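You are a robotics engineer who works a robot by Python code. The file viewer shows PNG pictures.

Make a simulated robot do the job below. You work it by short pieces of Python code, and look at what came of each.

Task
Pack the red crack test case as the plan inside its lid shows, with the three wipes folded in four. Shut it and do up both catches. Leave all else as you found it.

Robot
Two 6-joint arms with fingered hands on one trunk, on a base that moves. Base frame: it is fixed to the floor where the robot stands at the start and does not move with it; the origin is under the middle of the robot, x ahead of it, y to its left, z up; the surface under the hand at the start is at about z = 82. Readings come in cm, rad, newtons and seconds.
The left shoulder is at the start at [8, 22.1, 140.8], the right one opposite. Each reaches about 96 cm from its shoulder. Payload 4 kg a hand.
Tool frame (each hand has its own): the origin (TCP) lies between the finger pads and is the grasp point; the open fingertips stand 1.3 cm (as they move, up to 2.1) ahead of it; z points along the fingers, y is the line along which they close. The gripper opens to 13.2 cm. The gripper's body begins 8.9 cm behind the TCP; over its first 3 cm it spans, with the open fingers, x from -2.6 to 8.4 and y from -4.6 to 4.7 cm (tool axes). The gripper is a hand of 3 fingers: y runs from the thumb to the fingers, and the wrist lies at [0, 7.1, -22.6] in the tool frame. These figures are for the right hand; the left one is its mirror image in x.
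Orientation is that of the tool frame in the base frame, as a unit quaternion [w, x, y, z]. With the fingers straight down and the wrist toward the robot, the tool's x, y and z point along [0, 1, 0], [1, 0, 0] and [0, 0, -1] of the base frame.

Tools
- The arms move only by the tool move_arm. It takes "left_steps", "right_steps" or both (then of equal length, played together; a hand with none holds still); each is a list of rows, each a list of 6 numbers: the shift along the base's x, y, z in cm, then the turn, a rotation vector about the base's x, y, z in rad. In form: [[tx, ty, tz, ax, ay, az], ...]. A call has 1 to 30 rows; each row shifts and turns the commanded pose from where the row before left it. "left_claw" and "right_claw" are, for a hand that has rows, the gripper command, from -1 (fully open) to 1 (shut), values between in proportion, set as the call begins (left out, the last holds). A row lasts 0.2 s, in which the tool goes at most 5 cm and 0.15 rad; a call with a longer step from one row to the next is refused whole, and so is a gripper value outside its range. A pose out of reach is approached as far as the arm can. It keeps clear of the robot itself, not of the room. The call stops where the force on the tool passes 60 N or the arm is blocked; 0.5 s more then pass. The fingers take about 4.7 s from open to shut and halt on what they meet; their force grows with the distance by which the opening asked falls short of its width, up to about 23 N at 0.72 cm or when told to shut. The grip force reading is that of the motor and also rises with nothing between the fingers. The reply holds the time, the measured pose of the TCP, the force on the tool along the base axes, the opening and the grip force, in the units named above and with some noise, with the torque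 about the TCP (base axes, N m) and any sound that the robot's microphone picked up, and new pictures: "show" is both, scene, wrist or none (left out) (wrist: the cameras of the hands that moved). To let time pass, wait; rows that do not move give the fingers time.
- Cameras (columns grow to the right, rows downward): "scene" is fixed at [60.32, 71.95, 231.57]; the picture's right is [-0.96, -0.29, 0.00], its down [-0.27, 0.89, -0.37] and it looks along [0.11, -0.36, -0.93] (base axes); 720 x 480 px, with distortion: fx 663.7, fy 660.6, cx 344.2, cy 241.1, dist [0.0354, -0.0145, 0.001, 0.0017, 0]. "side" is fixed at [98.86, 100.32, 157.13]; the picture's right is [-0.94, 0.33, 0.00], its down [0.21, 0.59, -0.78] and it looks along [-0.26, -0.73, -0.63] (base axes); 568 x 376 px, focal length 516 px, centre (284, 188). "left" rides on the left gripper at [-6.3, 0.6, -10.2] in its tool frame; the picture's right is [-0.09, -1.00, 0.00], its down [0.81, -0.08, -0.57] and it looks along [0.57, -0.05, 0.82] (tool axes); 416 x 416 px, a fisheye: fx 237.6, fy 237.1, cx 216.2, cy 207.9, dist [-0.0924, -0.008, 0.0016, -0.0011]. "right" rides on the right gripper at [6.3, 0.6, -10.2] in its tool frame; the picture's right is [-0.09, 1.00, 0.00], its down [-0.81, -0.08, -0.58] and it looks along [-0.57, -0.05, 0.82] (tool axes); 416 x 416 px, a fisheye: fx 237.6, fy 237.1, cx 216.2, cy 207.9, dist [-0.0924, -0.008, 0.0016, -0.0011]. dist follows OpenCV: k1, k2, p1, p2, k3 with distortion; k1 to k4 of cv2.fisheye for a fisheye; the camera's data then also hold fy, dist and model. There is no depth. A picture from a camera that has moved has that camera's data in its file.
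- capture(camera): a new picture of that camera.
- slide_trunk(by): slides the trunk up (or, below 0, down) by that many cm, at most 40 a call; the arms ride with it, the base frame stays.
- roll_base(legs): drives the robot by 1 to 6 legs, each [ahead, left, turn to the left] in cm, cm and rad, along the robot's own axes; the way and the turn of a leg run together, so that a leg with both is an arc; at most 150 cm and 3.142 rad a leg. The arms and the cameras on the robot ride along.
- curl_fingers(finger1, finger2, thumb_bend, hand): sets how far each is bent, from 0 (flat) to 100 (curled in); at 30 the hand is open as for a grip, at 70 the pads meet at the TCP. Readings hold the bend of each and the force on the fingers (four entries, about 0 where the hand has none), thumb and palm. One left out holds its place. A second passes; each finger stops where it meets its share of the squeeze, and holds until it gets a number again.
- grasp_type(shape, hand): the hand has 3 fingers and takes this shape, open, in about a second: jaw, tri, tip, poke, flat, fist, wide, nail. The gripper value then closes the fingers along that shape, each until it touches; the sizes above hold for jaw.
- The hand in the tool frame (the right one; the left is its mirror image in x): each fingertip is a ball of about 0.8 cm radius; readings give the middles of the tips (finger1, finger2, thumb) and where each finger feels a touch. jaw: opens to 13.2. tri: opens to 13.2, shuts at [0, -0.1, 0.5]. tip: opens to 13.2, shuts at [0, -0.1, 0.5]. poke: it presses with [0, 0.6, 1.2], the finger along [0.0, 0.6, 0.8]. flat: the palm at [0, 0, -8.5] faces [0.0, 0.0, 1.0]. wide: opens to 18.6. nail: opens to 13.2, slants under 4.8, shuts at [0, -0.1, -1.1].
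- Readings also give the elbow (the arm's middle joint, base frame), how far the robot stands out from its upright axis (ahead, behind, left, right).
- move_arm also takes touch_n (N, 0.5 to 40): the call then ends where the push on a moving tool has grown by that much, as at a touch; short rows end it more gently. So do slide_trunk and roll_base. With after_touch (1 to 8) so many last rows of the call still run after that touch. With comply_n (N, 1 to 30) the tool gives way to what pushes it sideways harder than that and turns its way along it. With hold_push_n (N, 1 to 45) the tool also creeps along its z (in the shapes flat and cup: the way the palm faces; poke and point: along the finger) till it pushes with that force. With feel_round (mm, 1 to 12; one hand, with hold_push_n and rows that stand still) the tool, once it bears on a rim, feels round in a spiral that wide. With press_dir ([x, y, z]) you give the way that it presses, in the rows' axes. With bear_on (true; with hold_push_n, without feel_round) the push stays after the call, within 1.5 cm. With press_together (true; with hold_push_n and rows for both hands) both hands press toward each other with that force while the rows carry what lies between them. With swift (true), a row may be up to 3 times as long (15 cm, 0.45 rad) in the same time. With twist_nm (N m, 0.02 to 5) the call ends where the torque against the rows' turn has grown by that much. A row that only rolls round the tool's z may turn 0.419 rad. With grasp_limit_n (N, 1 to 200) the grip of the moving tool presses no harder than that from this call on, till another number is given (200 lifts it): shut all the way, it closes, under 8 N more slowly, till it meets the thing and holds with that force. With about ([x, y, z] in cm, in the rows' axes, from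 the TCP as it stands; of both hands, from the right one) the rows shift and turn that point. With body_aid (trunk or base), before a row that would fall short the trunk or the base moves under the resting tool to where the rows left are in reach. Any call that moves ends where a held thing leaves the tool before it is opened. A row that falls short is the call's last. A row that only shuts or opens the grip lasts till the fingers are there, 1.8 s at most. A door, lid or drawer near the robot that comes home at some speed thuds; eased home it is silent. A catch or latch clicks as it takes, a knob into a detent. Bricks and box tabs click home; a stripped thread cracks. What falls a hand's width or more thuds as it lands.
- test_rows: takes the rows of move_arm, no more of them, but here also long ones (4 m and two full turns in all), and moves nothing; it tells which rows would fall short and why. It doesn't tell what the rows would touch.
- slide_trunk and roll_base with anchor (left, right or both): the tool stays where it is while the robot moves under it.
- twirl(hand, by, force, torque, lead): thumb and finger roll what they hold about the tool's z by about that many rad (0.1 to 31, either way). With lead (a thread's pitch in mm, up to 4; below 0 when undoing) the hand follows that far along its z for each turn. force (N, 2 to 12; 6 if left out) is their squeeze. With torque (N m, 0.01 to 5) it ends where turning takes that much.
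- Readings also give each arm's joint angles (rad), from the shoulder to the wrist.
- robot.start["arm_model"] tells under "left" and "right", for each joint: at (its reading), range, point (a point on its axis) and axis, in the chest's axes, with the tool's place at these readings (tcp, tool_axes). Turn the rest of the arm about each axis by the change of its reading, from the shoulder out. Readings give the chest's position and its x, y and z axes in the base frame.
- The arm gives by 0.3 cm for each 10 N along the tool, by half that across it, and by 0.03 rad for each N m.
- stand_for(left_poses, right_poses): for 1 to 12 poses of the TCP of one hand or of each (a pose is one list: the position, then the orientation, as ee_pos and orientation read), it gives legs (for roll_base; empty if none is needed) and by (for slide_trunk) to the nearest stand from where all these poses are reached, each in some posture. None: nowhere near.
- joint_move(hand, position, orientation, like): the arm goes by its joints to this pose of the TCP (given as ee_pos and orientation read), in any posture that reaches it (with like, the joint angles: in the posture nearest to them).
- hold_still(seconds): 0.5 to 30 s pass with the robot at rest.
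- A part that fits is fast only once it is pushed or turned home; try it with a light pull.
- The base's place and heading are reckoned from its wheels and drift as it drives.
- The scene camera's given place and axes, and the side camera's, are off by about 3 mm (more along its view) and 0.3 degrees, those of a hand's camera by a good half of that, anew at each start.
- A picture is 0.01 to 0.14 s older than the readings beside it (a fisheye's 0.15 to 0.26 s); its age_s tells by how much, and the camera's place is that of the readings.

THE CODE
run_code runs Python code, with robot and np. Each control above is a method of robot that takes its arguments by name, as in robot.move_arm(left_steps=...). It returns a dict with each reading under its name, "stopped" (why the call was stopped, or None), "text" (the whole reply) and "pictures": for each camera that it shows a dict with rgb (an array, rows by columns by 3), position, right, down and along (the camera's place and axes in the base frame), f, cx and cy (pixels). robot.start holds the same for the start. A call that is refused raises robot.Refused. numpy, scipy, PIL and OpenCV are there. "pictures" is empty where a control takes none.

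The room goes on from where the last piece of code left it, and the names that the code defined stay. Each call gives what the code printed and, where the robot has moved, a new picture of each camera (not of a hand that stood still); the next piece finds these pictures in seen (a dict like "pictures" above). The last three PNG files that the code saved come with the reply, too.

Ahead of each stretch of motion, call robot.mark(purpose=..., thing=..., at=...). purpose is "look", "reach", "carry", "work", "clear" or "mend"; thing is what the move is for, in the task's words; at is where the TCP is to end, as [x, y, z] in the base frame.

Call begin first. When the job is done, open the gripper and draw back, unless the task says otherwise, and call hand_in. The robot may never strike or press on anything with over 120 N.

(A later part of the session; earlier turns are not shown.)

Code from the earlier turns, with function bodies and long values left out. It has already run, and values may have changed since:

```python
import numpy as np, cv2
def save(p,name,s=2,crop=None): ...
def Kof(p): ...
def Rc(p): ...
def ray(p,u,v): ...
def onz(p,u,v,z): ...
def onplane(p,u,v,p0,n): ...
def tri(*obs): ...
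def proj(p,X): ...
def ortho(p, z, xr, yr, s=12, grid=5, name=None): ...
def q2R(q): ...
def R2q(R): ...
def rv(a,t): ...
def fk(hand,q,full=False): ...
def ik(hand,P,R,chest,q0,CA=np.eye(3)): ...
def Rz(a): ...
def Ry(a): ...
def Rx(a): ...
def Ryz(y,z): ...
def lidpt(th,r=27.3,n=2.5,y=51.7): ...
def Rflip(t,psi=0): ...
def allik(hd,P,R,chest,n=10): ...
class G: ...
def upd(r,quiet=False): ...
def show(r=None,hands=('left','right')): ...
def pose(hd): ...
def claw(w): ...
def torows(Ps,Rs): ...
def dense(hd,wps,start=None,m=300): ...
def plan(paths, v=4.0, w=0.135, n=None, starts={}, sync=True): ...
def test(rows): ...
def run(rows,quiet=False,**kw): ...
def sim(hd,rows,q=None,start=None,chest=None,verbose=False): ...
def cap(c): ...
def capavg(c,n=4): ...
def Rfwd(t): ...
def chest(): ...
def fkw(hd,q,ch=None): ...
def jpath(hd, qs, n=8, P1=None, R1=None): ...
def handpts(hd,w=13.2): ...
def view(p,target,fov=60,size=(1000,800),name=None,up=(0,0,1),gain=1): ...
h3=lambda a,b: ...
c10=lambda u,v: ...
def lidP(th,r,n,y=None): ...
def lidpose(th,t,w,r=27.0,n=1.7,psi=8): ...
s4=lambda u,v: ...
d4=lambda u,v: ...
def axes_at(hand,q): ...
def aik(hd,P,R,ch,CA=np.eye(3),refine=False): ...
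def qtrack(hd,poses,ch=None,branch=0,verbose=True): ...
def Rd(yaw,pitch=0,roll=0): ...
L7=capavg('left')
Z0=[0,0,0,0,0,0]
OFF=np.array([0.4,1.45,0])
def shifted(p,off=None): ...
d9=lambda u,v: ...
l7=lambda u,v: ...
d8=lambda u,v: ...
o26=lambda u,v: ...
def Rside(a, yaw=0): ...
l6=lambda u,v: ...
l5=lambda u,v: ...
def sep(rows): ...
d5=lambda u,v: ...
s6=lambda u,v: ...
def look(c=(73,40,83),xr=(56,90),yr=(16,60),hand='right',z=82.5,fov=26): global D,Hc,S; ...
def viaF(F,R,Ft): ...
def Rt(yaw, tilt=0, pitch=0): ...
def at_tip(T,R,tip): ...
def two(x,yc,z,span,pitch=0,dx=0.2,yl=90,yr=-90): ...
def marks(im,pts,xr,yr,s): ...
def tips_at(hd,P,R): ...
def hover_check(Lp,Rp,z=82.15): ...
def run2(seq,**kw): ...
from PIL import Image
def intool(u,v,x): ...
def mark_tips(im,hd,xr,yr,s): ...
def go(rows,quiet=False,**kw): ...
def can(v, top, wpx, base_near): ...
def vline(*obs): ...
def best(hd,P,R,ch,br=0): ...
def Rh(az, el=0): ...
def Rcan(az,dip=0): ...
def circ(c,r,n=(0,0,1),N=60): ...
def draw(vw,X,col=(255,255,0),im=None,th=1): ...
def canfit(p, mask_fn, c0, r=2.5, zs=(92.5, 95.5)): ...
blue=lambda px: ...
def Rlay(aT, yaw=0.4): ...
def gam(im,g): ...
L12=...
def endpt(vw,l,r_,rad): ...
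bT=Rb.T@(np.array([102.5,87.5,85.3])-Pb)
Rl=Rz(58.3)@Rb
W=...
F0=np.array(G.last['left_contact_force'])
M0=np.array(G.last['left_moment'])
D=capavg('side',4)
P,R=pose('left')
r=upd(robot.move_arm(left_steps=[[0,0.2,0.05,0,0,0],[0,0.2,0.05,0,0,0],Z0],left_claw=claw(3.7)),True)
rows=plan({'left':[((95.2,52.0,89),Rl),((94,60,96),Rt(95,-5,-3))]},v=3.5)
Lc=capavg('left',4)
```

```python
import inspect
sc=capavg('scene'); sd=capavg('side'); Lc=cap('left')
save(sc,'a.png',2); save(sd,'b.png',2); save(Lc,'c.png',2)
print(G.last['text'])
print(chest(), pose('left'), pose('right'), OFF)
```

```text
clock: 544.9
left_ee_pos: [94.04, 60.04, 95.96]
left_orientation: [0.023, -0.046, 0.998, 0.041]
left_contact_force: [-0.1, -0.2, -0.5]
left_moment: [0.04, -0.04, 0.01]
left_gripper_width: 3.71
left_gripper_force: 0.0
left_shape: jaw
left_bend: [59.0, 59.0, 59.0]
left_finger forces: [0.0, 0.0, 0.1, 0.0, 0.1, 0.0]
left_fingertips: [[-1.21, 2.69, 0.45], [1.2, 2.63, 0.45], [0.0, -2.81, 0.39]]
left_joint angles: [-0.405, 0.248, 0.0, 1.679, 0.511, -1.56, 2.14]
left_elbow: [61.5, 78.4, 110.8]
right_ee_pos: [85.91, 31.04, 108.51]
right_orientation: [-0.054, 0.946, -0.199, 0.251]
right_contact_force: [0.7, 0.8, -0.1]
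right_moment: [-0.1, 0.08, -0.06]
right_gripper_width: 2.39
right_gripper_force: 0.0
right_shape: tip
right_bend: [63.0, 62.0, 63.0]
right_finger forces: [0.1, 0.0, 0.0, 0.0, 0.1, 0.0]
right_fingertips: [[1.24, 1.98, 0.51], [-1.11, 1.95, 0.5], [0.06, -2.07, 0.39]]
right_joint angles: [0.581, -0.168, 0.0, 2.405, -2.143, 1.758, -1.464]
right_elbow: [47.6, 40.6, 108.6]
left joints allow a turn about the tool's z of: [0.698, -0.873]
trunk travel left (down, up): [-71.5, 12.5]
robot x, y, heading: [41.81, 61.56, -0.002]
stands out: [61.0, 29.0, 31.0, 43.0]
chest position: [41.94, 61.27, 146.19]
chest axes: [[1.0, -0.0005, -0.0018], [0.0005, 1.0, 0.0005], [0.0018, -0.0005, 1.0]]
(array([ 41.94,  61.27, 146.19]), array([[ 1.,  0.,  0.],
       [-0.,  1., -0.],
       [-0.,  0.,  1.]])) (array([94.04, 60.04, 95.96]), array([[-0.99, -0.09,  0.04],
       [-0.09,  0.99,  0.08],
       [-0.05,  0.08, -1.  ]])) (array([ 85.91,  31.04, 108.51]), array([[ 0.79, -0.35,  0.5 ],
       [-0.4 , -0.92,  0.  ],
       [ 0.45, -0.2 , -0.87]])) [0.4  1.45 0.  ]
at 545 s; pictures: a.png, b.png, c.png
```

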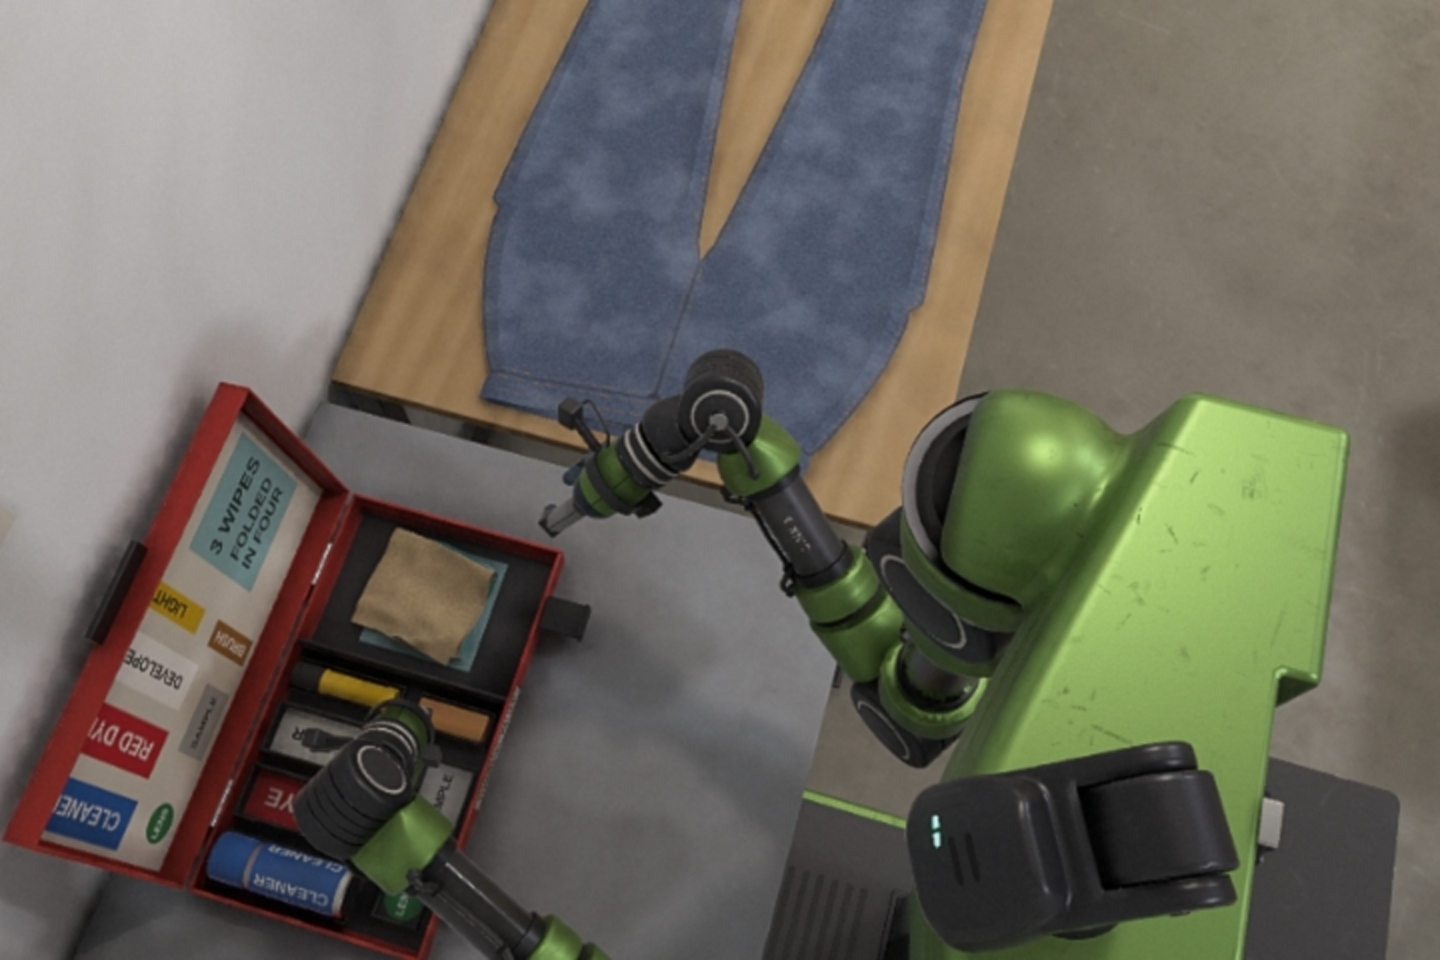

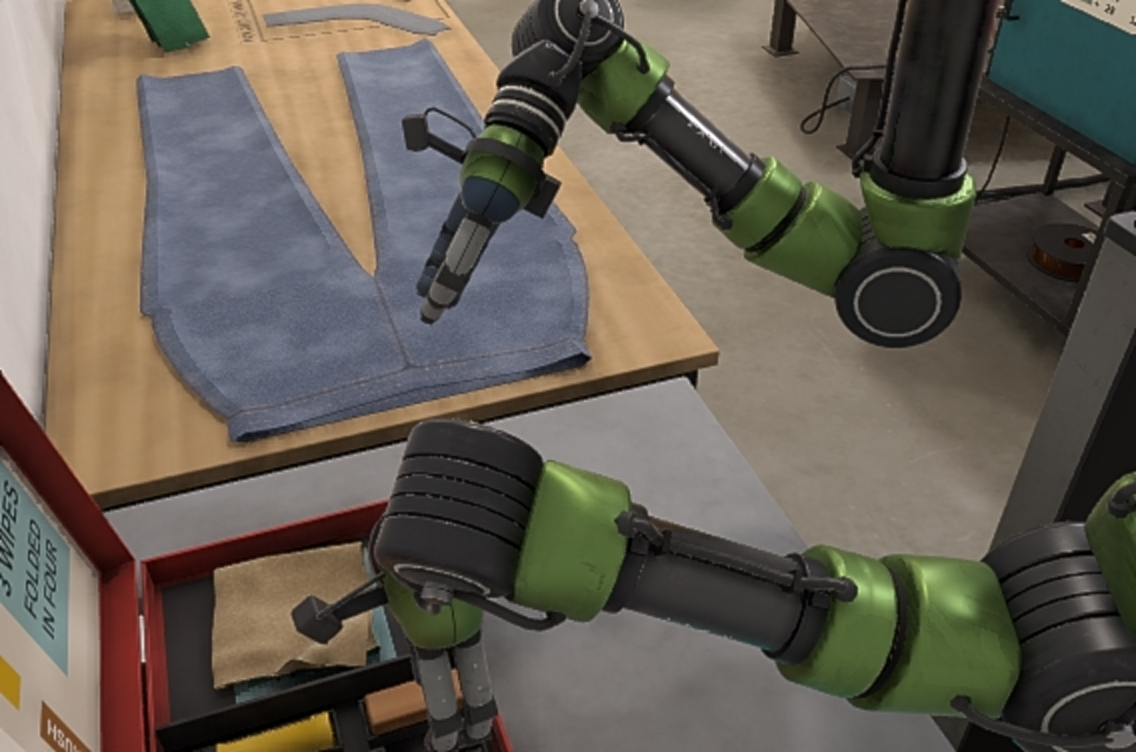

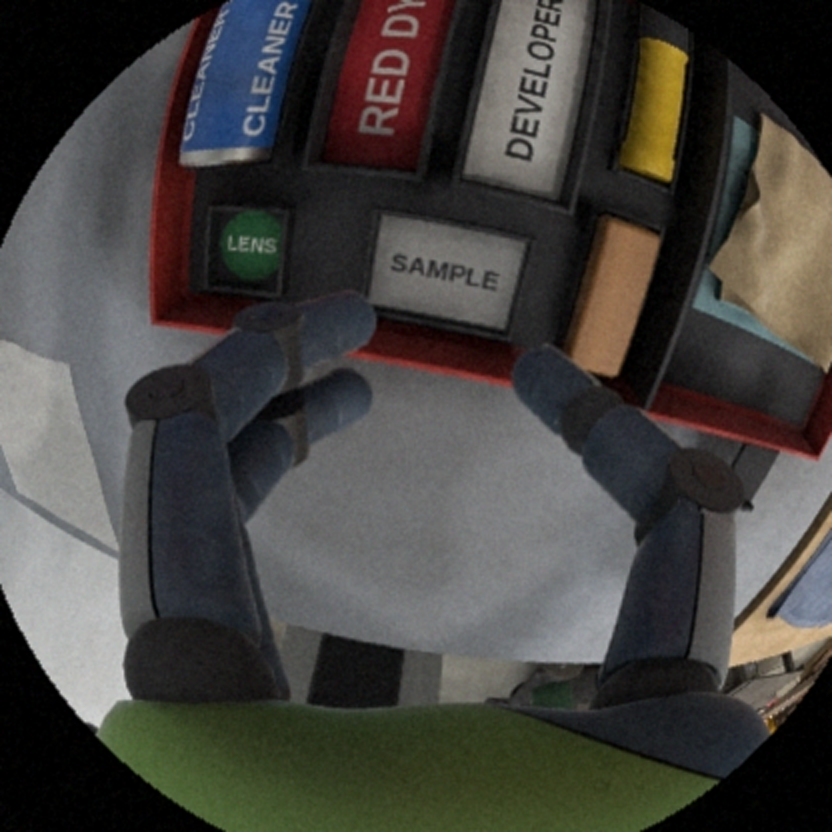

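```python
OFF=np.array([0.6,1.15,0.])
ch=chest()[0]
for P,R,n in [((88.5,113,95),Rt(110,-18,0),'hover'),((87.0,119.8,83.9),Rt(110,-20,0),'press'),((90,112,83.9),Rt(120,-15,0),'mid'),((95,99,83.9),Rt(130,-10,0),'end'),((95,101,83.2),Rt(70,0,0),'g70'),((95,101,83.2),Rt(55,0,0),'g55'),((95,101,83.2),Rt(46,0,0),'g46'),((99,101,83.2),Rt(46,0,0),'g46b'),((95,101,90),Rt(70,0,0),'g70h'),((93.7,60.3,84),Rt(90,0,0),'place')]:
    P=np.array(P,float); print(n,best('left',P,R,ch),(P+R@[0,7.1,-22.6]).round(1),(P+R@[-6.3,.6,-10.2]).round(1))
rows=plan({'left':[((93,80,100),Rt(100,-10,-3)),((90,102,99),Rt(107,-15,0)),((88.3,114,93),Rt(110,-20,0))]},v=4.0)
print(len(rows['left']) if isinstance(rows,dict) and 'left' in rows else rows); test(rows)
```

```text
hover  0.04(j5) j0 0.65 j1 0.31 j3 1.56 j5 -1.97 [ 88.6 112.8 118.7] [ 95.3 112.7 104.9]
press  0.35(j5) j0 0.75 j1 0.40 j3 1.12 j5 -1.65 [ 87.4 118.8 107.6] [ 93.9 119.2  93.7]
mid  0.41(j5) j0 0.64 j1 0.33 j3 1.22 j5 -1.60 [ 89.5 112.9 107.6] [ 96.5 113.4  93.9]
end  0.58(j5) j0 0.39 j1 0.25 j3 1.33 j5 -1.43 [ 93.  101.3 107.4] [100.6 102.1  94. ]
g70  0.08(j5) j0 0.47 j1 0.47 j3 0.94 j5 -1.93 [ 97.4 107.7 105.8] [101.1  99.4  93.4]
g55  0.01(j5) j0 0.44 j1 0.52 j3 0.87 j5 -1.99 [ 99.1 106.8 105.8] [100.5  97.9  93.4]
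g46 -0.02(j5) j0 0.42 j1 0.54 j3 0.83 j5 -2.02 [ 99.9 106.1 105.8] [99.9 97.1 93.4]
g46b  0.16(j5) j0 0.40 j1 0.76 j3 0.44 j5 -1.85 [103.9 106.1 105.8] [103.9  97.1  93.4]
g70h -0.11(j5) j0 0.47 j1 0.44 j3 1.20 j5 -2.12 [ 97.4 107.7 112.6] [101.1  99.4 100.2]
place  0.67(j5) j0 -0.34 j1 0.25 j3 1.31 j5 -1.34 [ 93.7  67.4 106.6] [100.   60.9  94.2]
16
TEST 16 rows: left hand would fall short: row 10, 11, 12 (row 10: joint 5 at its end (1 is at the shoulder); short by 1.0 cm and 0.017 rad; another posture of the arm reaches the last pose; with body_aid the robot looks for a place from which the rows are in reach)
left fingertips at the last pose, as now bent (base frame): [[88.5, 116.9, 93.4], [86.3, 116.1, 93.4], [89.1, 111.7, 91.7]]
at 545 s; pictures: scene, side
```

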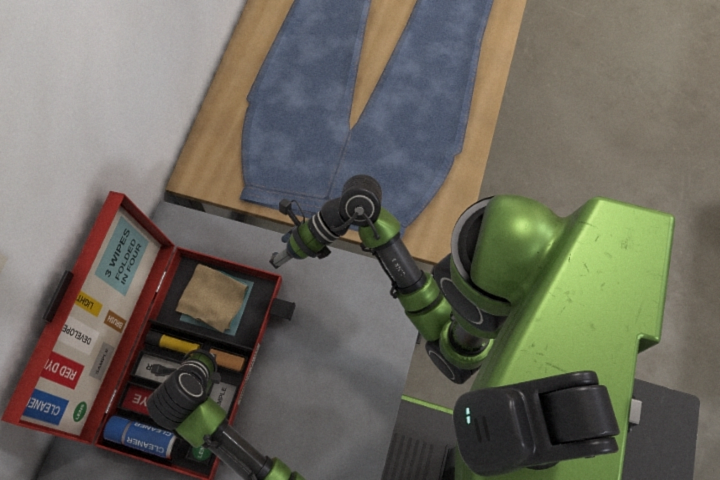

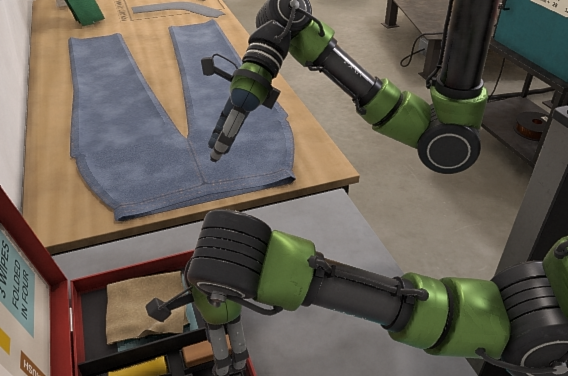

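```python
rows=plan({'left':[((93,80,96.5),Rt(103,-10,-5)),((90.5,100,94.5),Rt(109,-15,-5)),((88.0,114.5,90.5),Rt(112,-20,-2))]},v=4.0)
robot.mark(purpose='reach',thing='sample',at=[88.0,114.5,90.5])
r=go(rows,left_claw=claw(1.3))
Lc=capavg('left',3); save(Lc,'a.png',2)
ortho(Lc,83.2,(78,100),(110,131),40,1,'b.png');
```

```text
TEST 15 rows: every row is in reach
left fingertips at the last pose, as now bent (base frame): [[88.1, 117.4, 90.9], [85.9, 116.5, 90.9], [88.9, 112.2, 89.2]]
t 548.5 stopped None base [41.81, 61.56, -0.002] chest [41.93, 61.43, 146.19]
  left [87.99, 114.59, 90.5] y [-0.36  0.87  0.33] z [-0.09  0.32 -0.94] F [1.8, 0.3, -1.0] w 1.25 gf 0.0 ff [0.0, 0.0, 0.0, 0.1, 0.0, 0.0] q [ 0.67  0.28  0.    1.49  0.36 -1.83  1.35]
  right [85.89, 31.16, 108.56] y [-0.35 -0.92 -0.2 ] z [ 0.5   0.   -0.87] F [0.8, 0.9, 0.2] w 2.39 gf 0.0 ff [0.0, 0.0, 0.0, 0.0, 0.0, 0.0] q [ 0.58 -0.17  0.    2.4  -2.14  1.76 -1.46]
at 548 s; pictures: scene, left, side, a.png, b.png
```

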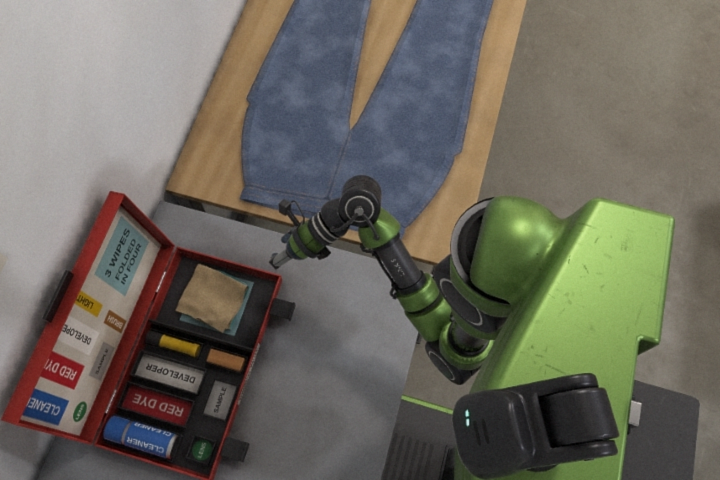

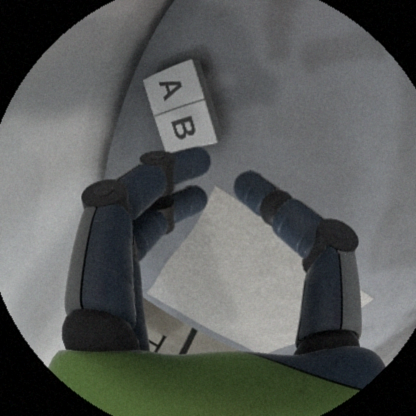

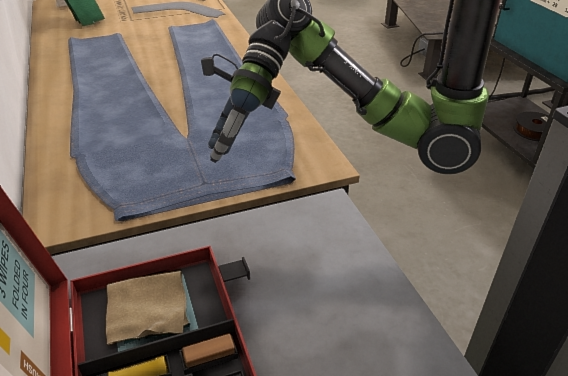

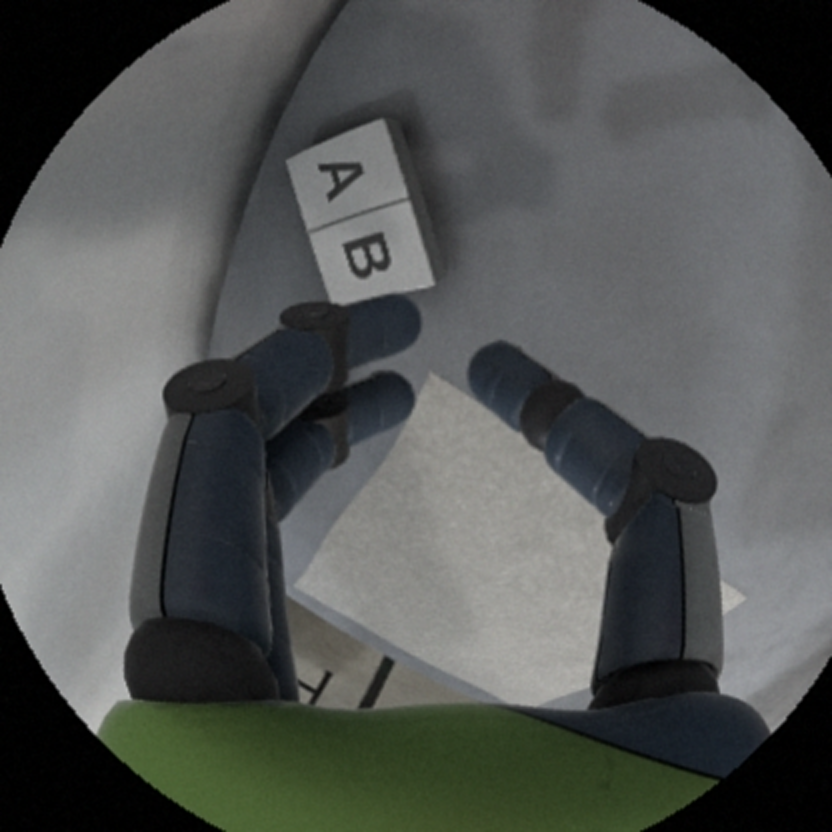

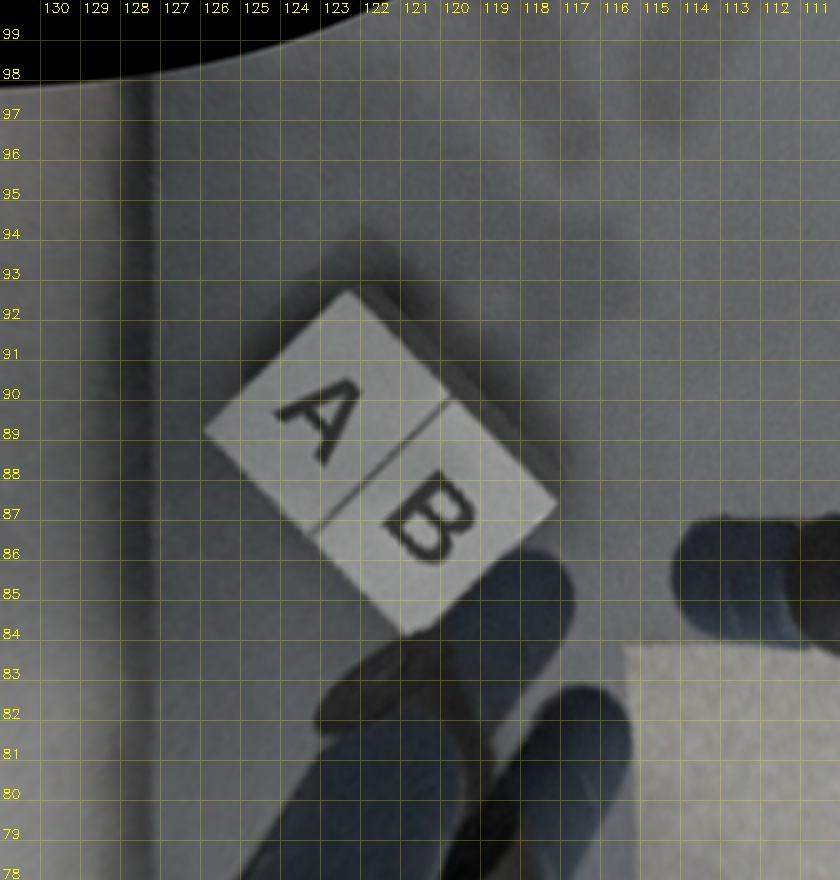

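```python
th=np.array(G.last['left_fingertips'][2]); print(th)
def thp(X,R): return (np.array(X,float)-R@th,R)
R0=Rt(112,-20,0)
rows=plan({'left':[thp((87.0,119.0,86.5),R0),thp((86.95,120.1,84.7),R0)]},v=2.5)
robot.mark(purpose='reach',thing='sample',at=list(thp((86.95,120.1,84.0),R0)[0].round(1)))
go(rows)
r=robot.move_arm(left_steps=[[0,0,-0.3,0,0,0]]*4,touch_n=3); upd(r)
P,R=pose('left'); print(P+R@np.array(G.last['left_fingertips'][2]), G.last['left_fingertips'])
```

```text
[-0.04 -1.58  0.38]
TEST 5 rows: every row is in reach
left fingertips at the last pose, as now bent (base frame): [[86.9, 123.1, 85.6], [84.7, 122.2, 85.6], [86.9, 120.0, 84.7]]
t 549.9 stopped None base [41.81, 61.56, -0.002] chest [41.94, 61.47, 146.19]
  left [86.41, 121.32, 85.57] y [-0.35  0.87  0.34] z [-0.13  0.32 -0.94] F [1.4, 0.0, -0.5] w 1.25 gf 0.1 ff [0.0, 0.0, 0.0, 0.1, 0.3, 0.1] q [ 0.78  0.39  0.    1.18  0.32 -1.7   1.19]
  right [85.91, 31.19, 108.56] y [-0.35 -0.92 -0.2 ] z [ 0.5   0.   -0.87] F [0.4, 1.2, -0.5] w 2.39 gf 0.0 ff [0.1, 0.0, 0.0, 0.1, 0.1, 0.0] q [ 0.58 -0.17  0.    2.4  -2.14  1.76 -1.46]
t 551.0 stopped stopped in row 3 (left hand): the force on the tool changed by as much as was asked; the commanded pose now lies on the row's line, as far along as the tool got base [41.81, 61.55, -0.002] chest [41.92, 61.45, 146.19]
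  left [86.39, 121.33, 85.55] y [-0.35  0.87  0.34] z [-0.13  0.32 -0.94] F [0.8, 0.6, 1.3] w 1.2 gf 0.0 ff [0.0, 0.0, 0.1, 0.0, 1.9, 0.0] q [ 0.78  0.39  0.    1.18  0.33 -1.7   1.19]
  right [85.9, 31.18, 108.56] y [-0.35 -0.92 -0.2 ] z [ 0.5   0.   -0.87] F [0.8, 0.5, -0.2] w 2.39 gf 0.0 ff [0.0, 0.0, 0.1, 0.0, 0.0, 0.0] q [ 0.58 -0.17  0.    2.4  -2.14  1.76 -1.46]
  > left_touch: [-, -, [0.07, -1.55, 1.53]]
[ 86.86 120.15  84.71] [[-1.21, 1.36, 0.45], [1.19, 1.4, 0.47], [0.01, -1.48, 0.36]]
at 551 s; pictures: scene, left, side
```

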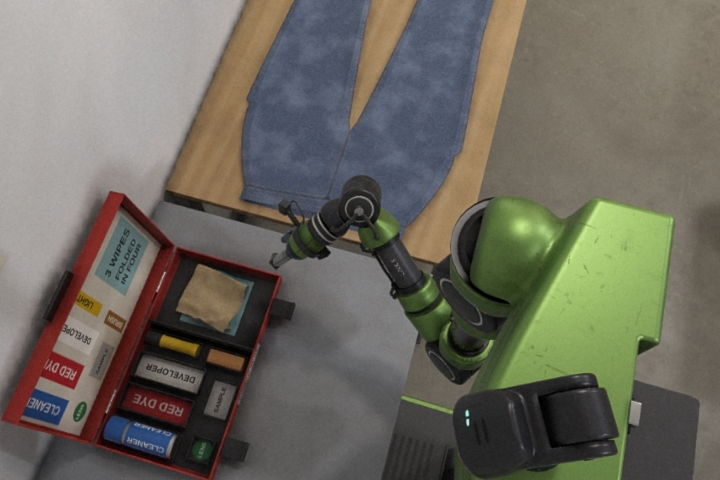

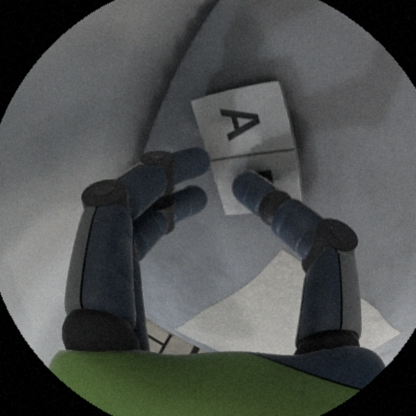

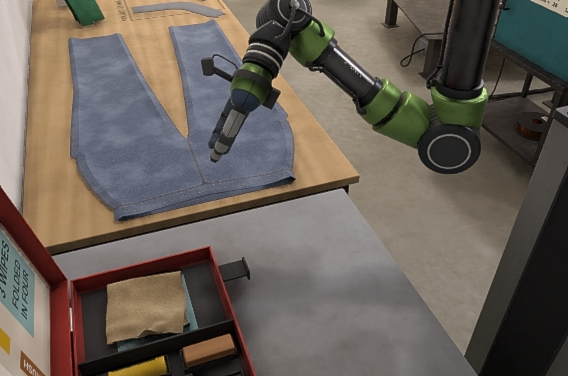

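```python
P,R=pose('left'); T0=P+R@th
rows=plan({'left':[thp((90.3,113.2,T0[2]),Rt(120,-19,0)),thp((93.8,106.2,T0[2]),Rt(128,-18,0)),thp((97.3,99.0,T0[2]),Rt(135,-17,0))]},v=1.3)
robot.mark(purpose='work',thing='sample',at=list(thp((97.3,99.0,T0[2]),Rt(135,-17,0))[0].round(1)))
go(rows,hold_push_n=4,press_dir=[0,0,-1])
Lc=capavg('left',3); save(Lc,'a.png',2)
ortho(Lc,83.6,(88,110),(90,112),40,1,'b.png');
```

```text
TEST 83 rows: left hand would fall short: row 20, 21, 22, 23, 24, 25, 26, 27, 28 (row 20: joint 6 at its end (1 is at the shoulder); short by 0.8 cm and 0.087 rad; another posture of the arm reaches the last pose; with body_aid the robot looks for a place from which the rows are in reach)
left fingertips at the last pose, as now bent (base frame): [[95.3, 97.2, 86.3], [97.5, 96.2, 86.3], [97.3, 98.9, 84.6]]
NOT RUN
at 551 s; pictures: scene, side, a.png, b.png
```

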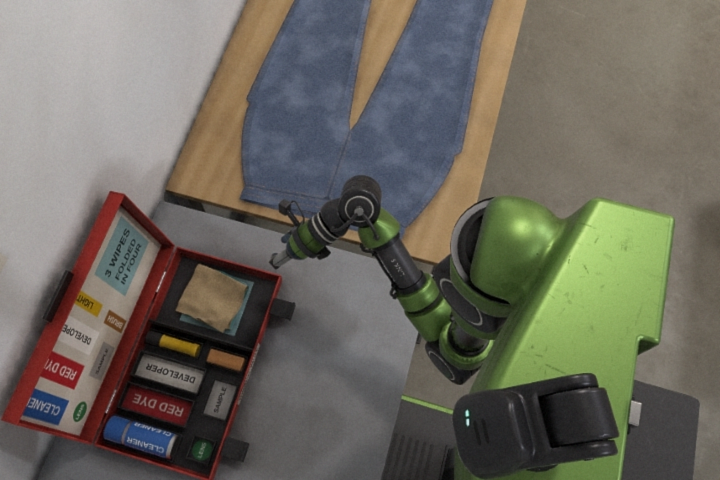

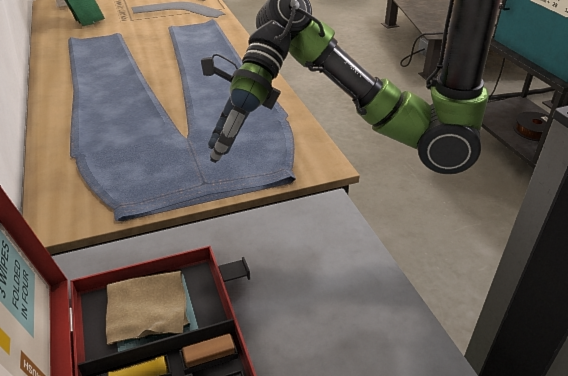

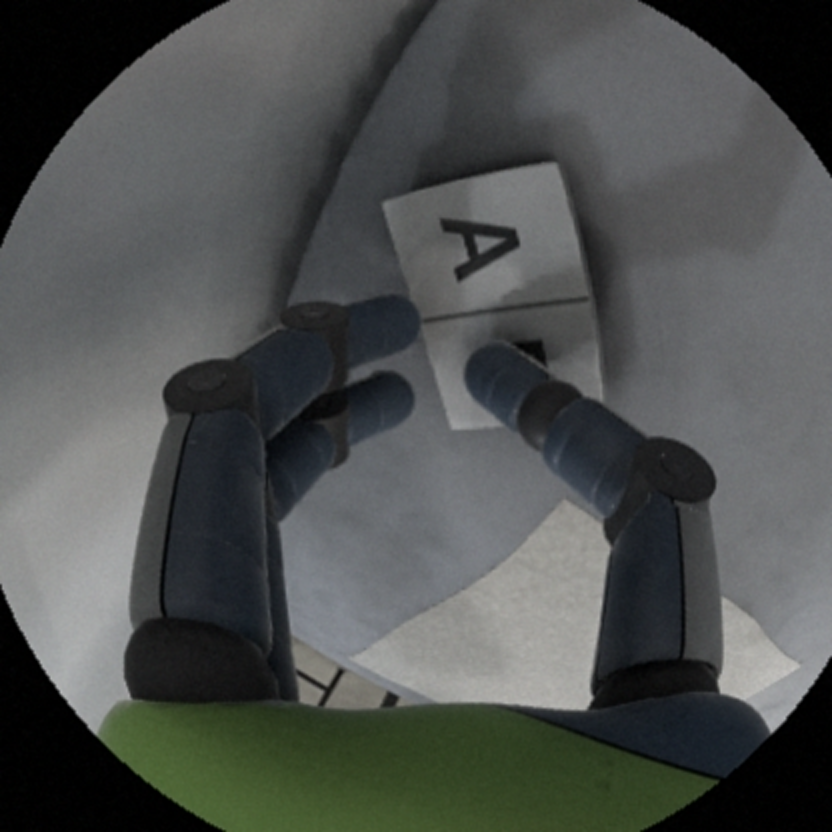

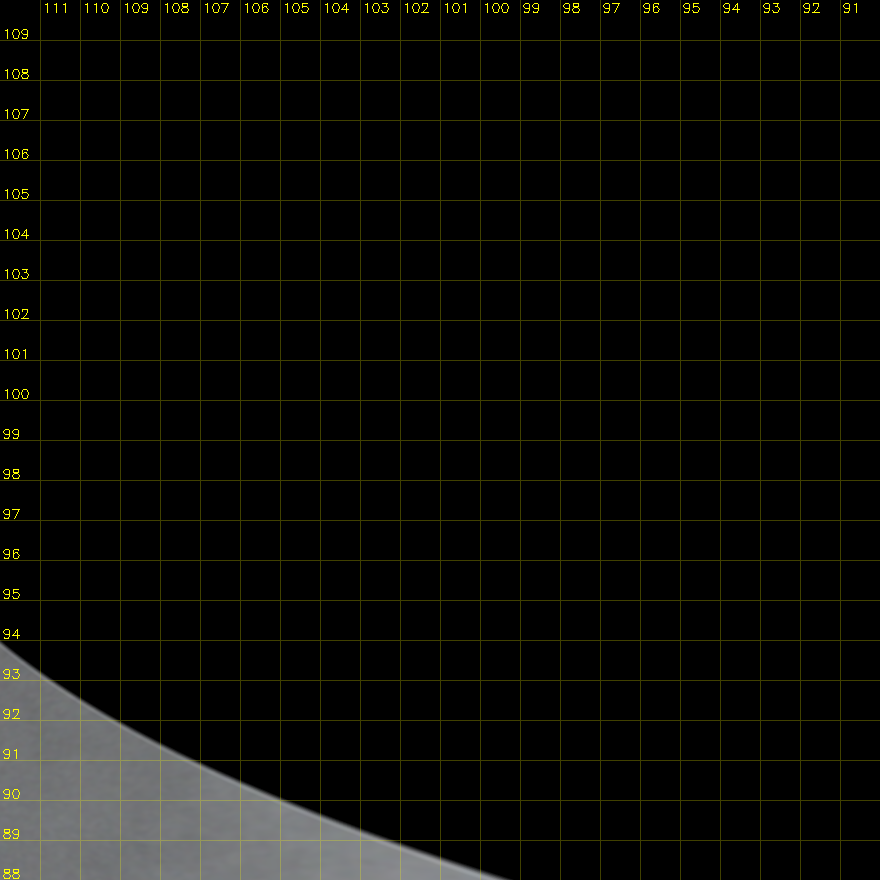

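```python
print(np.round(np.array(rows['left'])[:12],3) if 'left' in rows else rows.keys())
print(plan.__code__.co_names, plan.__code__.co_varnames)
print(Rt(120,-19,0).round(2), Rt(112,-20,0).round(2)); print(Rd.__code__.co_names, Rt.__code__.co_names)
```

```text
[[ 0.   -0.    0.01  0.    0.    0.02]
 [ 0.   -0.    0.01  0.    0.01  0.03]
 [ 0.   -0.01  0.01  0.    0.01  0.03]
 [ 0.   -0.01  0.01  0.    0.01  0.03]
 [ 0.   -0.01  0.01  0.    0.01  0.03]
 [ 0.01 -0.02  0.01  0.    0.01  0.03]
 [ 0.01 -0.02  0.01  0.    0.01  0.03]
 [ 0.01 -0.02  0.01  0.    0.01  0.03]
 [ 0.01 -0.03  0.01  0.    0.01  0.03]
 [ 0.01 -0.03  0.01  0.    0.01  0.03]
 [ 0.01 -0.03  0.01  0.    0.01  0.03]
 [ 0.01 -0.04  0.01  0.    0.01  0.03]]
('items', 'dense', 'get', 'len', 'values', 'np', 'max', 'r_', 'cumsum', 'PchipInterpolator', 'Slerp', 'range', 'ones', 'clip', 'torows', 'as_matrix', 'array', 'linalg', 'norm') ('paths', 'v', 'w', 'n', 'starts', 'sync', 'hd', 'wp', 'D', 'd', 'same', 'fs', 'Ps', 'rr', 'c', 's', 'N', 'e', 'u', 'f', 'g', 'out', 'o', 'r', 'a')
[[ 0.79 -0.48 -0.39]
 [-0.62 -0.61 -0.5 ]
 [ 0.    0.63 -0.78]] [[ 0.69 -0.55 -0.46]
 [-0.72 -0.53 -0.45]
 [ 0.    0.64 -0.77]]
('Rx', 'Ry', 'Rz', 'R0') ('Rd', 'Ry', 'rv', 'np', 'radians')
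at 551 s; pictures: none, as the robot has not moved
```

```python
R0=np.array([[0,1,0],[1,0,0],[0,0,-1.]])
import types
used=set()
for k,v in list(globals().items()):
    if isinstance(v,types.FunctionType) and v.__globals__ is globals():
        for nme in v.__code__.co_names:
            if nme in globals() and not isinstance(globals()[nme],(types.FunctionType,types.ModuleType,type)): used.add((nme,k))
d={}
for a,b in used: d.setdefault(a,[]).append(b)
print(d)
print(Rt(112,-20,0).round(2), pose('left')[1].round(2), Rd(90).round(2))
rows=plan({'left':[thp((90.3,113.2,T0[2]),Rt(120,-19,0)),thp((93.8,106.2,T0[2]),Rt(128,-18,0)),thp((97.3,99.0,T0[2]),Rt(135,-17,0))]},v=1.3)
print(np.round(rows['left'],3)); test(rows);
```

```text
{'h': ['h3'], 'rng': ['allik'], 'T': ['chest', 'torows', 'tips_at', 'ik', 'fk', 'sim', 'Ryz', 'intool', 'Rc', 'aik'], 'AM': ['aik', 'ik', 'fk', 'axes_at'], 'D': ['look'], 'JI': ['axes_at', 'qtrack', 'aik', 'ik', 'best', 'fk'], 'Rc_': ['intool', 'hover_check'], 'P': ['intool'], 'S': ['look'], 'Lc': ['hover_check'], 'OFF': ['shifted'], 'x': ['ik'], 'R0': ['Rd'], 'HG': ['lidP'], 'Hc': ['look'], 'th': ['thp'], 'R': ['intool'], 'robot': ['cap', 'run', 'test'], 'Ss': ['o26'], 'H': ['lidpt'], 'Z': ['aik']}
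[[-0.93 -0.35 -0.13]
 [-0.37  0.87  0.32]
 [-0.    0.34 -0.94]] [[-0.93 -0.35 -0.13]
 [-0.38  0.87  0.32]
 [-0.    0.34 -0.94]] [[-1.  0.  0.]
 [ 0.  1.  0.]
 [ 0.  0. -1.]]
[[ 0.28 -0.62 -0.   -0.   -0.    0.01]
 [ 0.51 -1.12 -0.   -0.   -0.    0.02]
 [ 0.51 -1.12 -0.   -0.   -0.    0.02]
 [ 0.51 -1.12 -0.   -0.   -0.    0.02]
 [ 0.52 -1.12 -0.   -0.   -0.    0.02]
 [ 0.52 -1.12 -0.   -0.   -0.    0.02]
 [ 0.52 -1.12 -0.   -0.   -0.    0.02]
 [ 0.52 -1.12 -0.   -0.   -0.    0.02]
 [ 0.53 -1.11 -0.   -0.   -0.    0.02]
 [ 0.53 -1.11 -0.   -0.   -0.    0.02]
 [ 0.53 -1.11 -0.   -0.   -0.    0.02]
 [ 0.53 -1.12 -0.   -0.   -0.    0.02]
 [ 0.52 -1.12 -0.   -0.   -0.    0.02]
 [ 0.52 -1.12 -0.   -0.   -0.    0.02]
 [ 0.52 -1.12 -0.   -0.   -0.    0.02]
 [ 0.52 -1.12 -0.   -0.   -0.    0.02]
 [ 0.52 -1.12 -0.   -0.   -0.    0.02]
 [ 0.51 -1.12 -0.   -0.   -0.    0.02]
 [ 0.51 -1.12 -0.   -0.   -0.    0.02]
 [ 0.28 -0.62 -0.   -0.   -0.    0.01]]
TEST 20 rows: every row is in reach
left fingertips at the last pose, as now bent (base frame): [[96.1, 101.8, 85.5], [94.4, 100.1, 85.5], [97.2, 99.0, 84.7]]
at 551 s; pictures: scene, side
```

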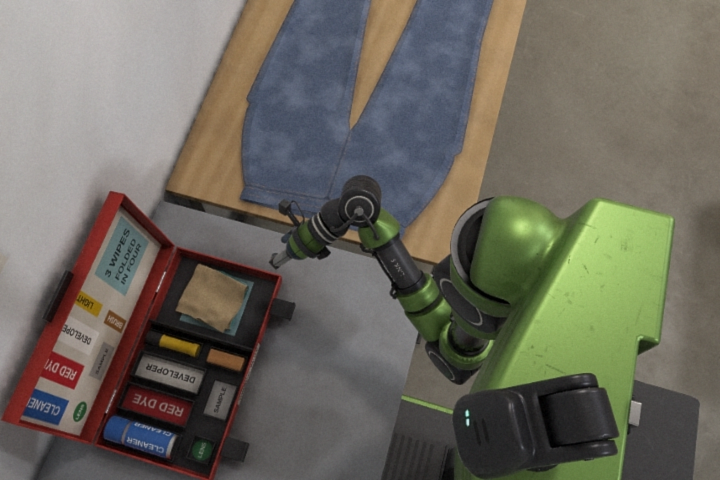

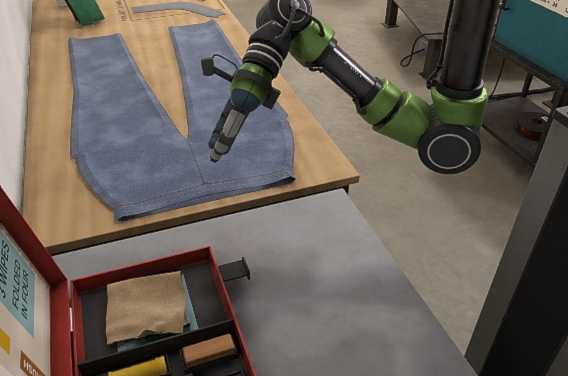

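```python
robot.mark(purpose='work',thing='sample',at=list(thp((97.3,99.0,T0[2]),Rt(135,-17,0))[0].round(1)))
go(rows,hold_push_n=4,press_dir=[0,0,-1])
Lc=capavg('left',3)
ortho(Lc,83.6,(88,110),(90,112),40,1,'b.png');
```

```text
TEST 20 rows: every row is in reach
left fingertips at the last pose, as now bent (base frame): [[96.1, 101.8, 85.5], [94.4, 100.1, 85.5], [97.2, 99.0, 84.7]]
t 555.6 stopped None base [41.81, 61.56, -0.002] chest [41.85, 61.35, 146.19]
  left [96.36, 99.9, 83.82] y [-0.68  0.67  0.29] z [-0.21  0.21 -0.96] F [-1.5, 3.3, 5.9] w 1.23 gf 0.2 ff [0.0, 0.0, 0.0, 0.0, 6.9, 0.0] q [ 0.34  0.31  0.    1.25  0.36 -1.39  1.98]
  right [85.86, 31.11, 108.55] y [-0.35 -0.92 -0.2 ] z [ 0.5   0.   -0.87] F [0.5, 1.1, 0.2] w 2.39 gf 0.1 ff [0.0, 0.0, 0.1, 0.0, 0.1, 0.0] q [ 0.58 -0.17  0.    2.4  -2.14  1.76 -1.46]
  > left_touch: [-, -, [-0.04, -1.47, 1.42]]
at 556 s; pictures: scene, left, side, b.png
```

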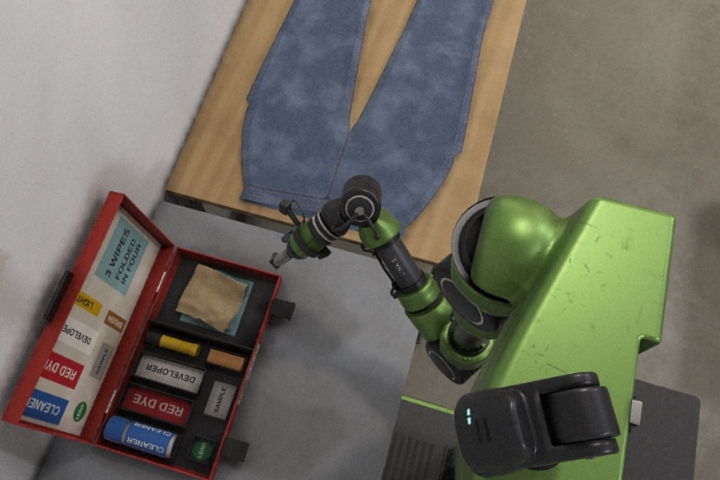

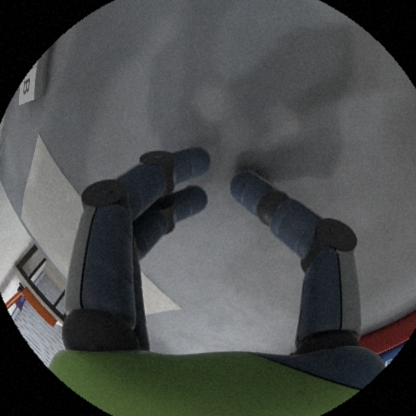

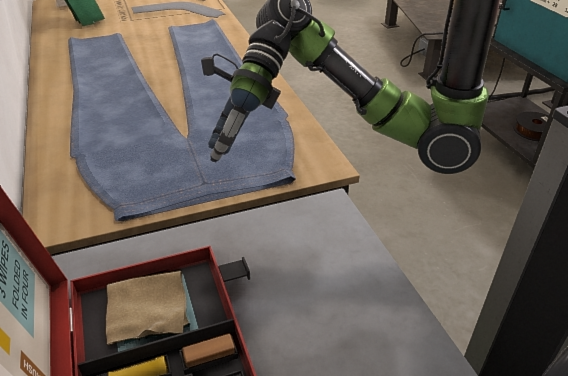

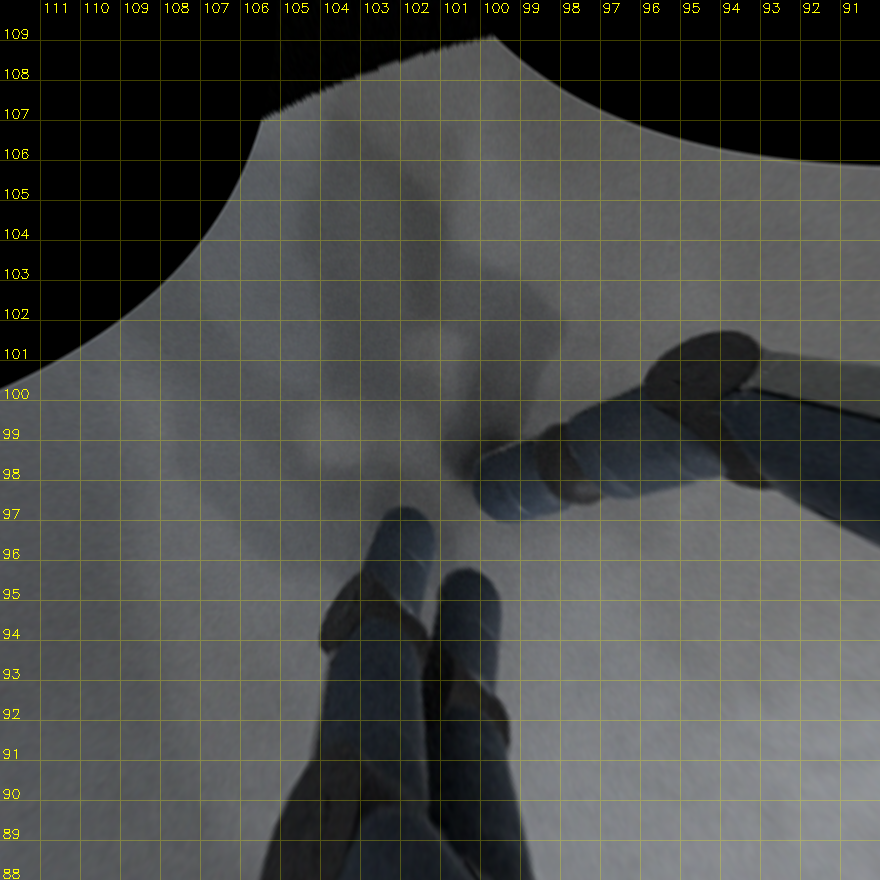

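```python
vw=view(Lc,(88.3,121.5,83),fov=35,size=(900,700),name='a.png',gain=1.5)
for z in (83.6,82):
    pass
for X in [(92.75,122.3),(89.25,125.9),(87.4,117.1),(83.9,120.7)]: print(X,proj(vw,np.array([[*X,83.6]])).round())
def Rl(yaw,lean,tilt=0):
    R=Rt(yaw,tilt,0); a=np.array([np.cos(np.radians(yaw)),np.sin(np.radians(yaw)),0]); return rv(a,np.radians(lean))@R
Pg=np.array([88.3,121.5,83.9])
for yaw in (44,52,224,215):
  for lean in (0,10,15,20,25):
    R=Rl(yaw,lean if yaw<100 else -lean)
    print(yaw,lean,(Pg+R@[0,7.1,-22.6]).round(1),[best('left',Pg,R,[41.9,61.4,z])[:10] for z in (138,146.2,150,154,158)])
```

```text
(92.75, 122.3) [[691. 368.]]
(89.25, 125.9) [[622. 262.]]
(87.4, 117.1) [[241. 392.]]
(83.9, 120.7) [[244. 278.]]
44 0 [ 93.4 126.4 106.5] ['-0.20(j5) ', 'OUT', 'OUT', 'OUT', 'OUT']
44 10 [ 96.1 123.6 106.2] ['-0.19(j5) ', 'OUT', 'OUT', 'OUT', 'OUT']
44 15 [ 97.5 122.2 105.7] ['-0.18(j5) ', 'OUT', 'OUT', 'OUT', 'OUT']
44 20 [ 98.8 120.9 105.1] ['-0.16(j5) ', 'OUT', 'OUT', 'OUT', 'OUT']
44 25 [100.  119.6 104.4] ['-0.14(j5) ', 'OUT', 'OUT', 'OUT', 'OUT']
52 0 [ 92.7 127.1 106.5] ['-0.19(j5) ', 'OUT', 'OUT', 'OUT', 'OUT']
52 10 [ 95.8 124.7 106.2] ['-0.18(j5) ', 'OUT', 'OUT', 'OUT', 'OUT']
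52 15 [ 97.3 123.5 105.7] ['-0.16(j5) ', 'OUT', 'OUT', 'OUT', 'OUT']
52 20 [ 98.8 122.3 105.1] ['-0.13(j5) ', 'OUT', 'OUT', 'OUT', 'OUT']
52 25 [100.2 121.2 104.4] ['-0.08(j5) ', 'OUT', 'OUT', 'OUT', 'OUT']
224 0 [ 83.2 116.6 106.5] ['-0.13(j6) ', '-0.13(j6) ', '-0.13(j6) ', '-0.13(j6) ', '-0.13(j6) ']
224 10 [ 85.9 113.7 106.2] ['-0.10(j6) ', '-0.03(j6) ', ' 0.01(j6) ', ' 0.08(j6) ', ' 0.23(j6) ']
224 15 [ 87.3 112.4 105.7] ['-0.07(j6) ', ' 0.02(j6) ', ' 0.09(j6) ', ' 0.20(j6) ', ' 0.33(j3) ']
224 20 [ 88.6 111.  105.1] ['-0.05(j6) ', ' 0.08(j6) ', ' 0.17(j6) ', ' 0.31(j6) ', ' 0.23(j3) ']
224 25 [ 89.8 109.7 104.4] ['-0.02(j6) ', ' 0.14(j6) ', ' 0.25(j6) ', ' 0.42(j6) ', 'OUT']
215 0 [ 82.5 117.4 106.5] [' 0.07(j6) ', ' 0.11(j6) ', ' 0.14(j6) ', ' 0.18(j6) ', ' 0.27(j6) ']
215 10 [ 84.7 114.2 106.2] [' 0.02(j6) ', '-0.01(j6) ', '-0.02(j6) ', '-0.05(j6) ', '-0.11(j6) ']
215 15 [ 85.8 112.6 105.7] ['-0.01(j6) ', '-0.07(j6) ', '-0.11(j6) ', '-0.10(j6) ', ' 0.04(j6) ']
215 20 [ 86.9 111.1 105.1] ['-0.04(j6) ', '-0.13(j6) ', '-0.08(j6) ', ' 0.03(j6) ', ' 0.26(j6) ']
215 25 [ 88.  109.6 104.4] ['-0.07(j6) ', '-0.07(j6) ', ' 0.02(j6) ', ' 0.16(j6) ', ' 0.28(j3) ']
at 556 s; pictures: a.png
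```

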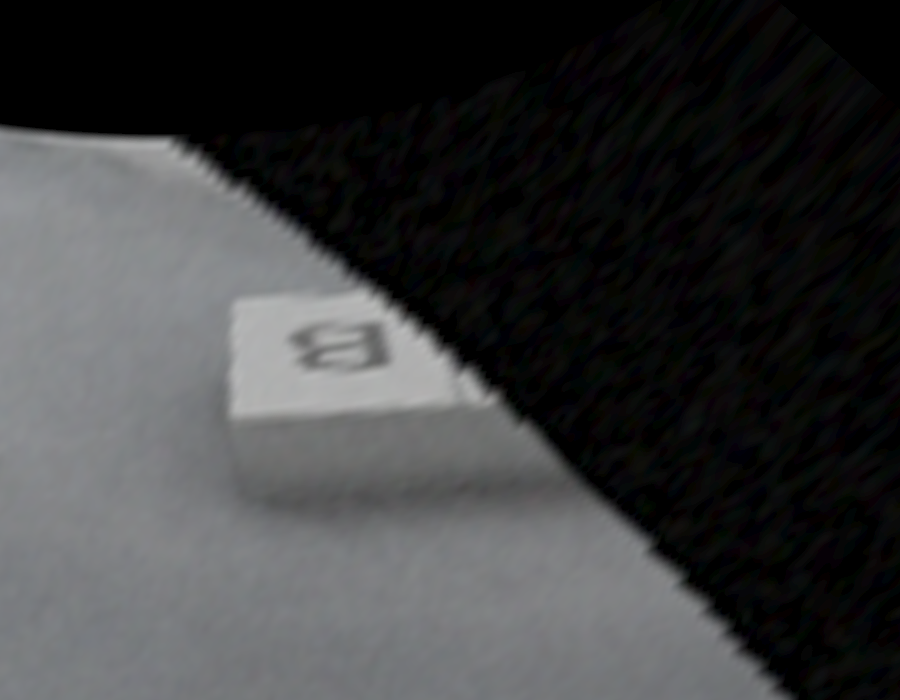

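```python
print(onz(vw,232,417,83.6),onz(vw,233,298,83.6),onz(vw,466,402,83.6), onz(vw,245,500,82))
Pg=np.array([88.2,121.0,84.0])
for yaw in (210,215,218,221):
    print(yaw,[best('left',Pg+[0,0,dz],Rl(yaw,-lean,tl),[41.9,61.4,146.2])[:10] for lean,tl,dz in ((0,0,0),(5,0,0),(0,4,0),(0,-4,0),(0,0,5),(5,0,5))])
rows=plan({'left':[((95.3,102,87.5),Rt(143,-13,0)),((92.5,109,90),Rt(175,-5,0)),((89.6,115.5,90),Rt(200,0,0)),((88.2,119.6,88.6),Rl(212,-2))]},v=3.5)
test(rows);
```

```text
[ 87.91 116.39  83.6 ] [ 84.45 119.87  83.6 ] [ 90.51 119.01  83.6 ] [ 87.87 116.58  82.  ]
210 [' 0.23(j6) ', ' 0.18(j6) ', ' 0.26(j6) ', ' 0.20(j6) ', ' 0.19(j6) ', ' 0.16(j6) ']
215 [' 0.10(j6) ', ' 0.04(j6) ', ' 0.12(j6) ', ' 0.08(j6) ', ' 0.07(j6) ', ' 0.04(j6) ']
218 [' 0.02(j6) ', '-0.04(j6) ', ' 0.04(j6) ', ' 0.01(j6) ', ' 0.00(j6) ', '-0.03(j6) ']
221 ['-0.06(j6) ', '-0.12(j6) ', '-0.05(j6) ', '-0.07(j6) ', '-0.07(j6) ', '-0.10(j6) ']
TEST 12 rows: every row is in reach
left fingertips at the last pose, as now bent (base frame): [[86.3, 119.9, 87.8], [87.6, 117.9, 87.8], [89.3, 120.4, 87.9]]
at 556 s; pictures: scene, side
```

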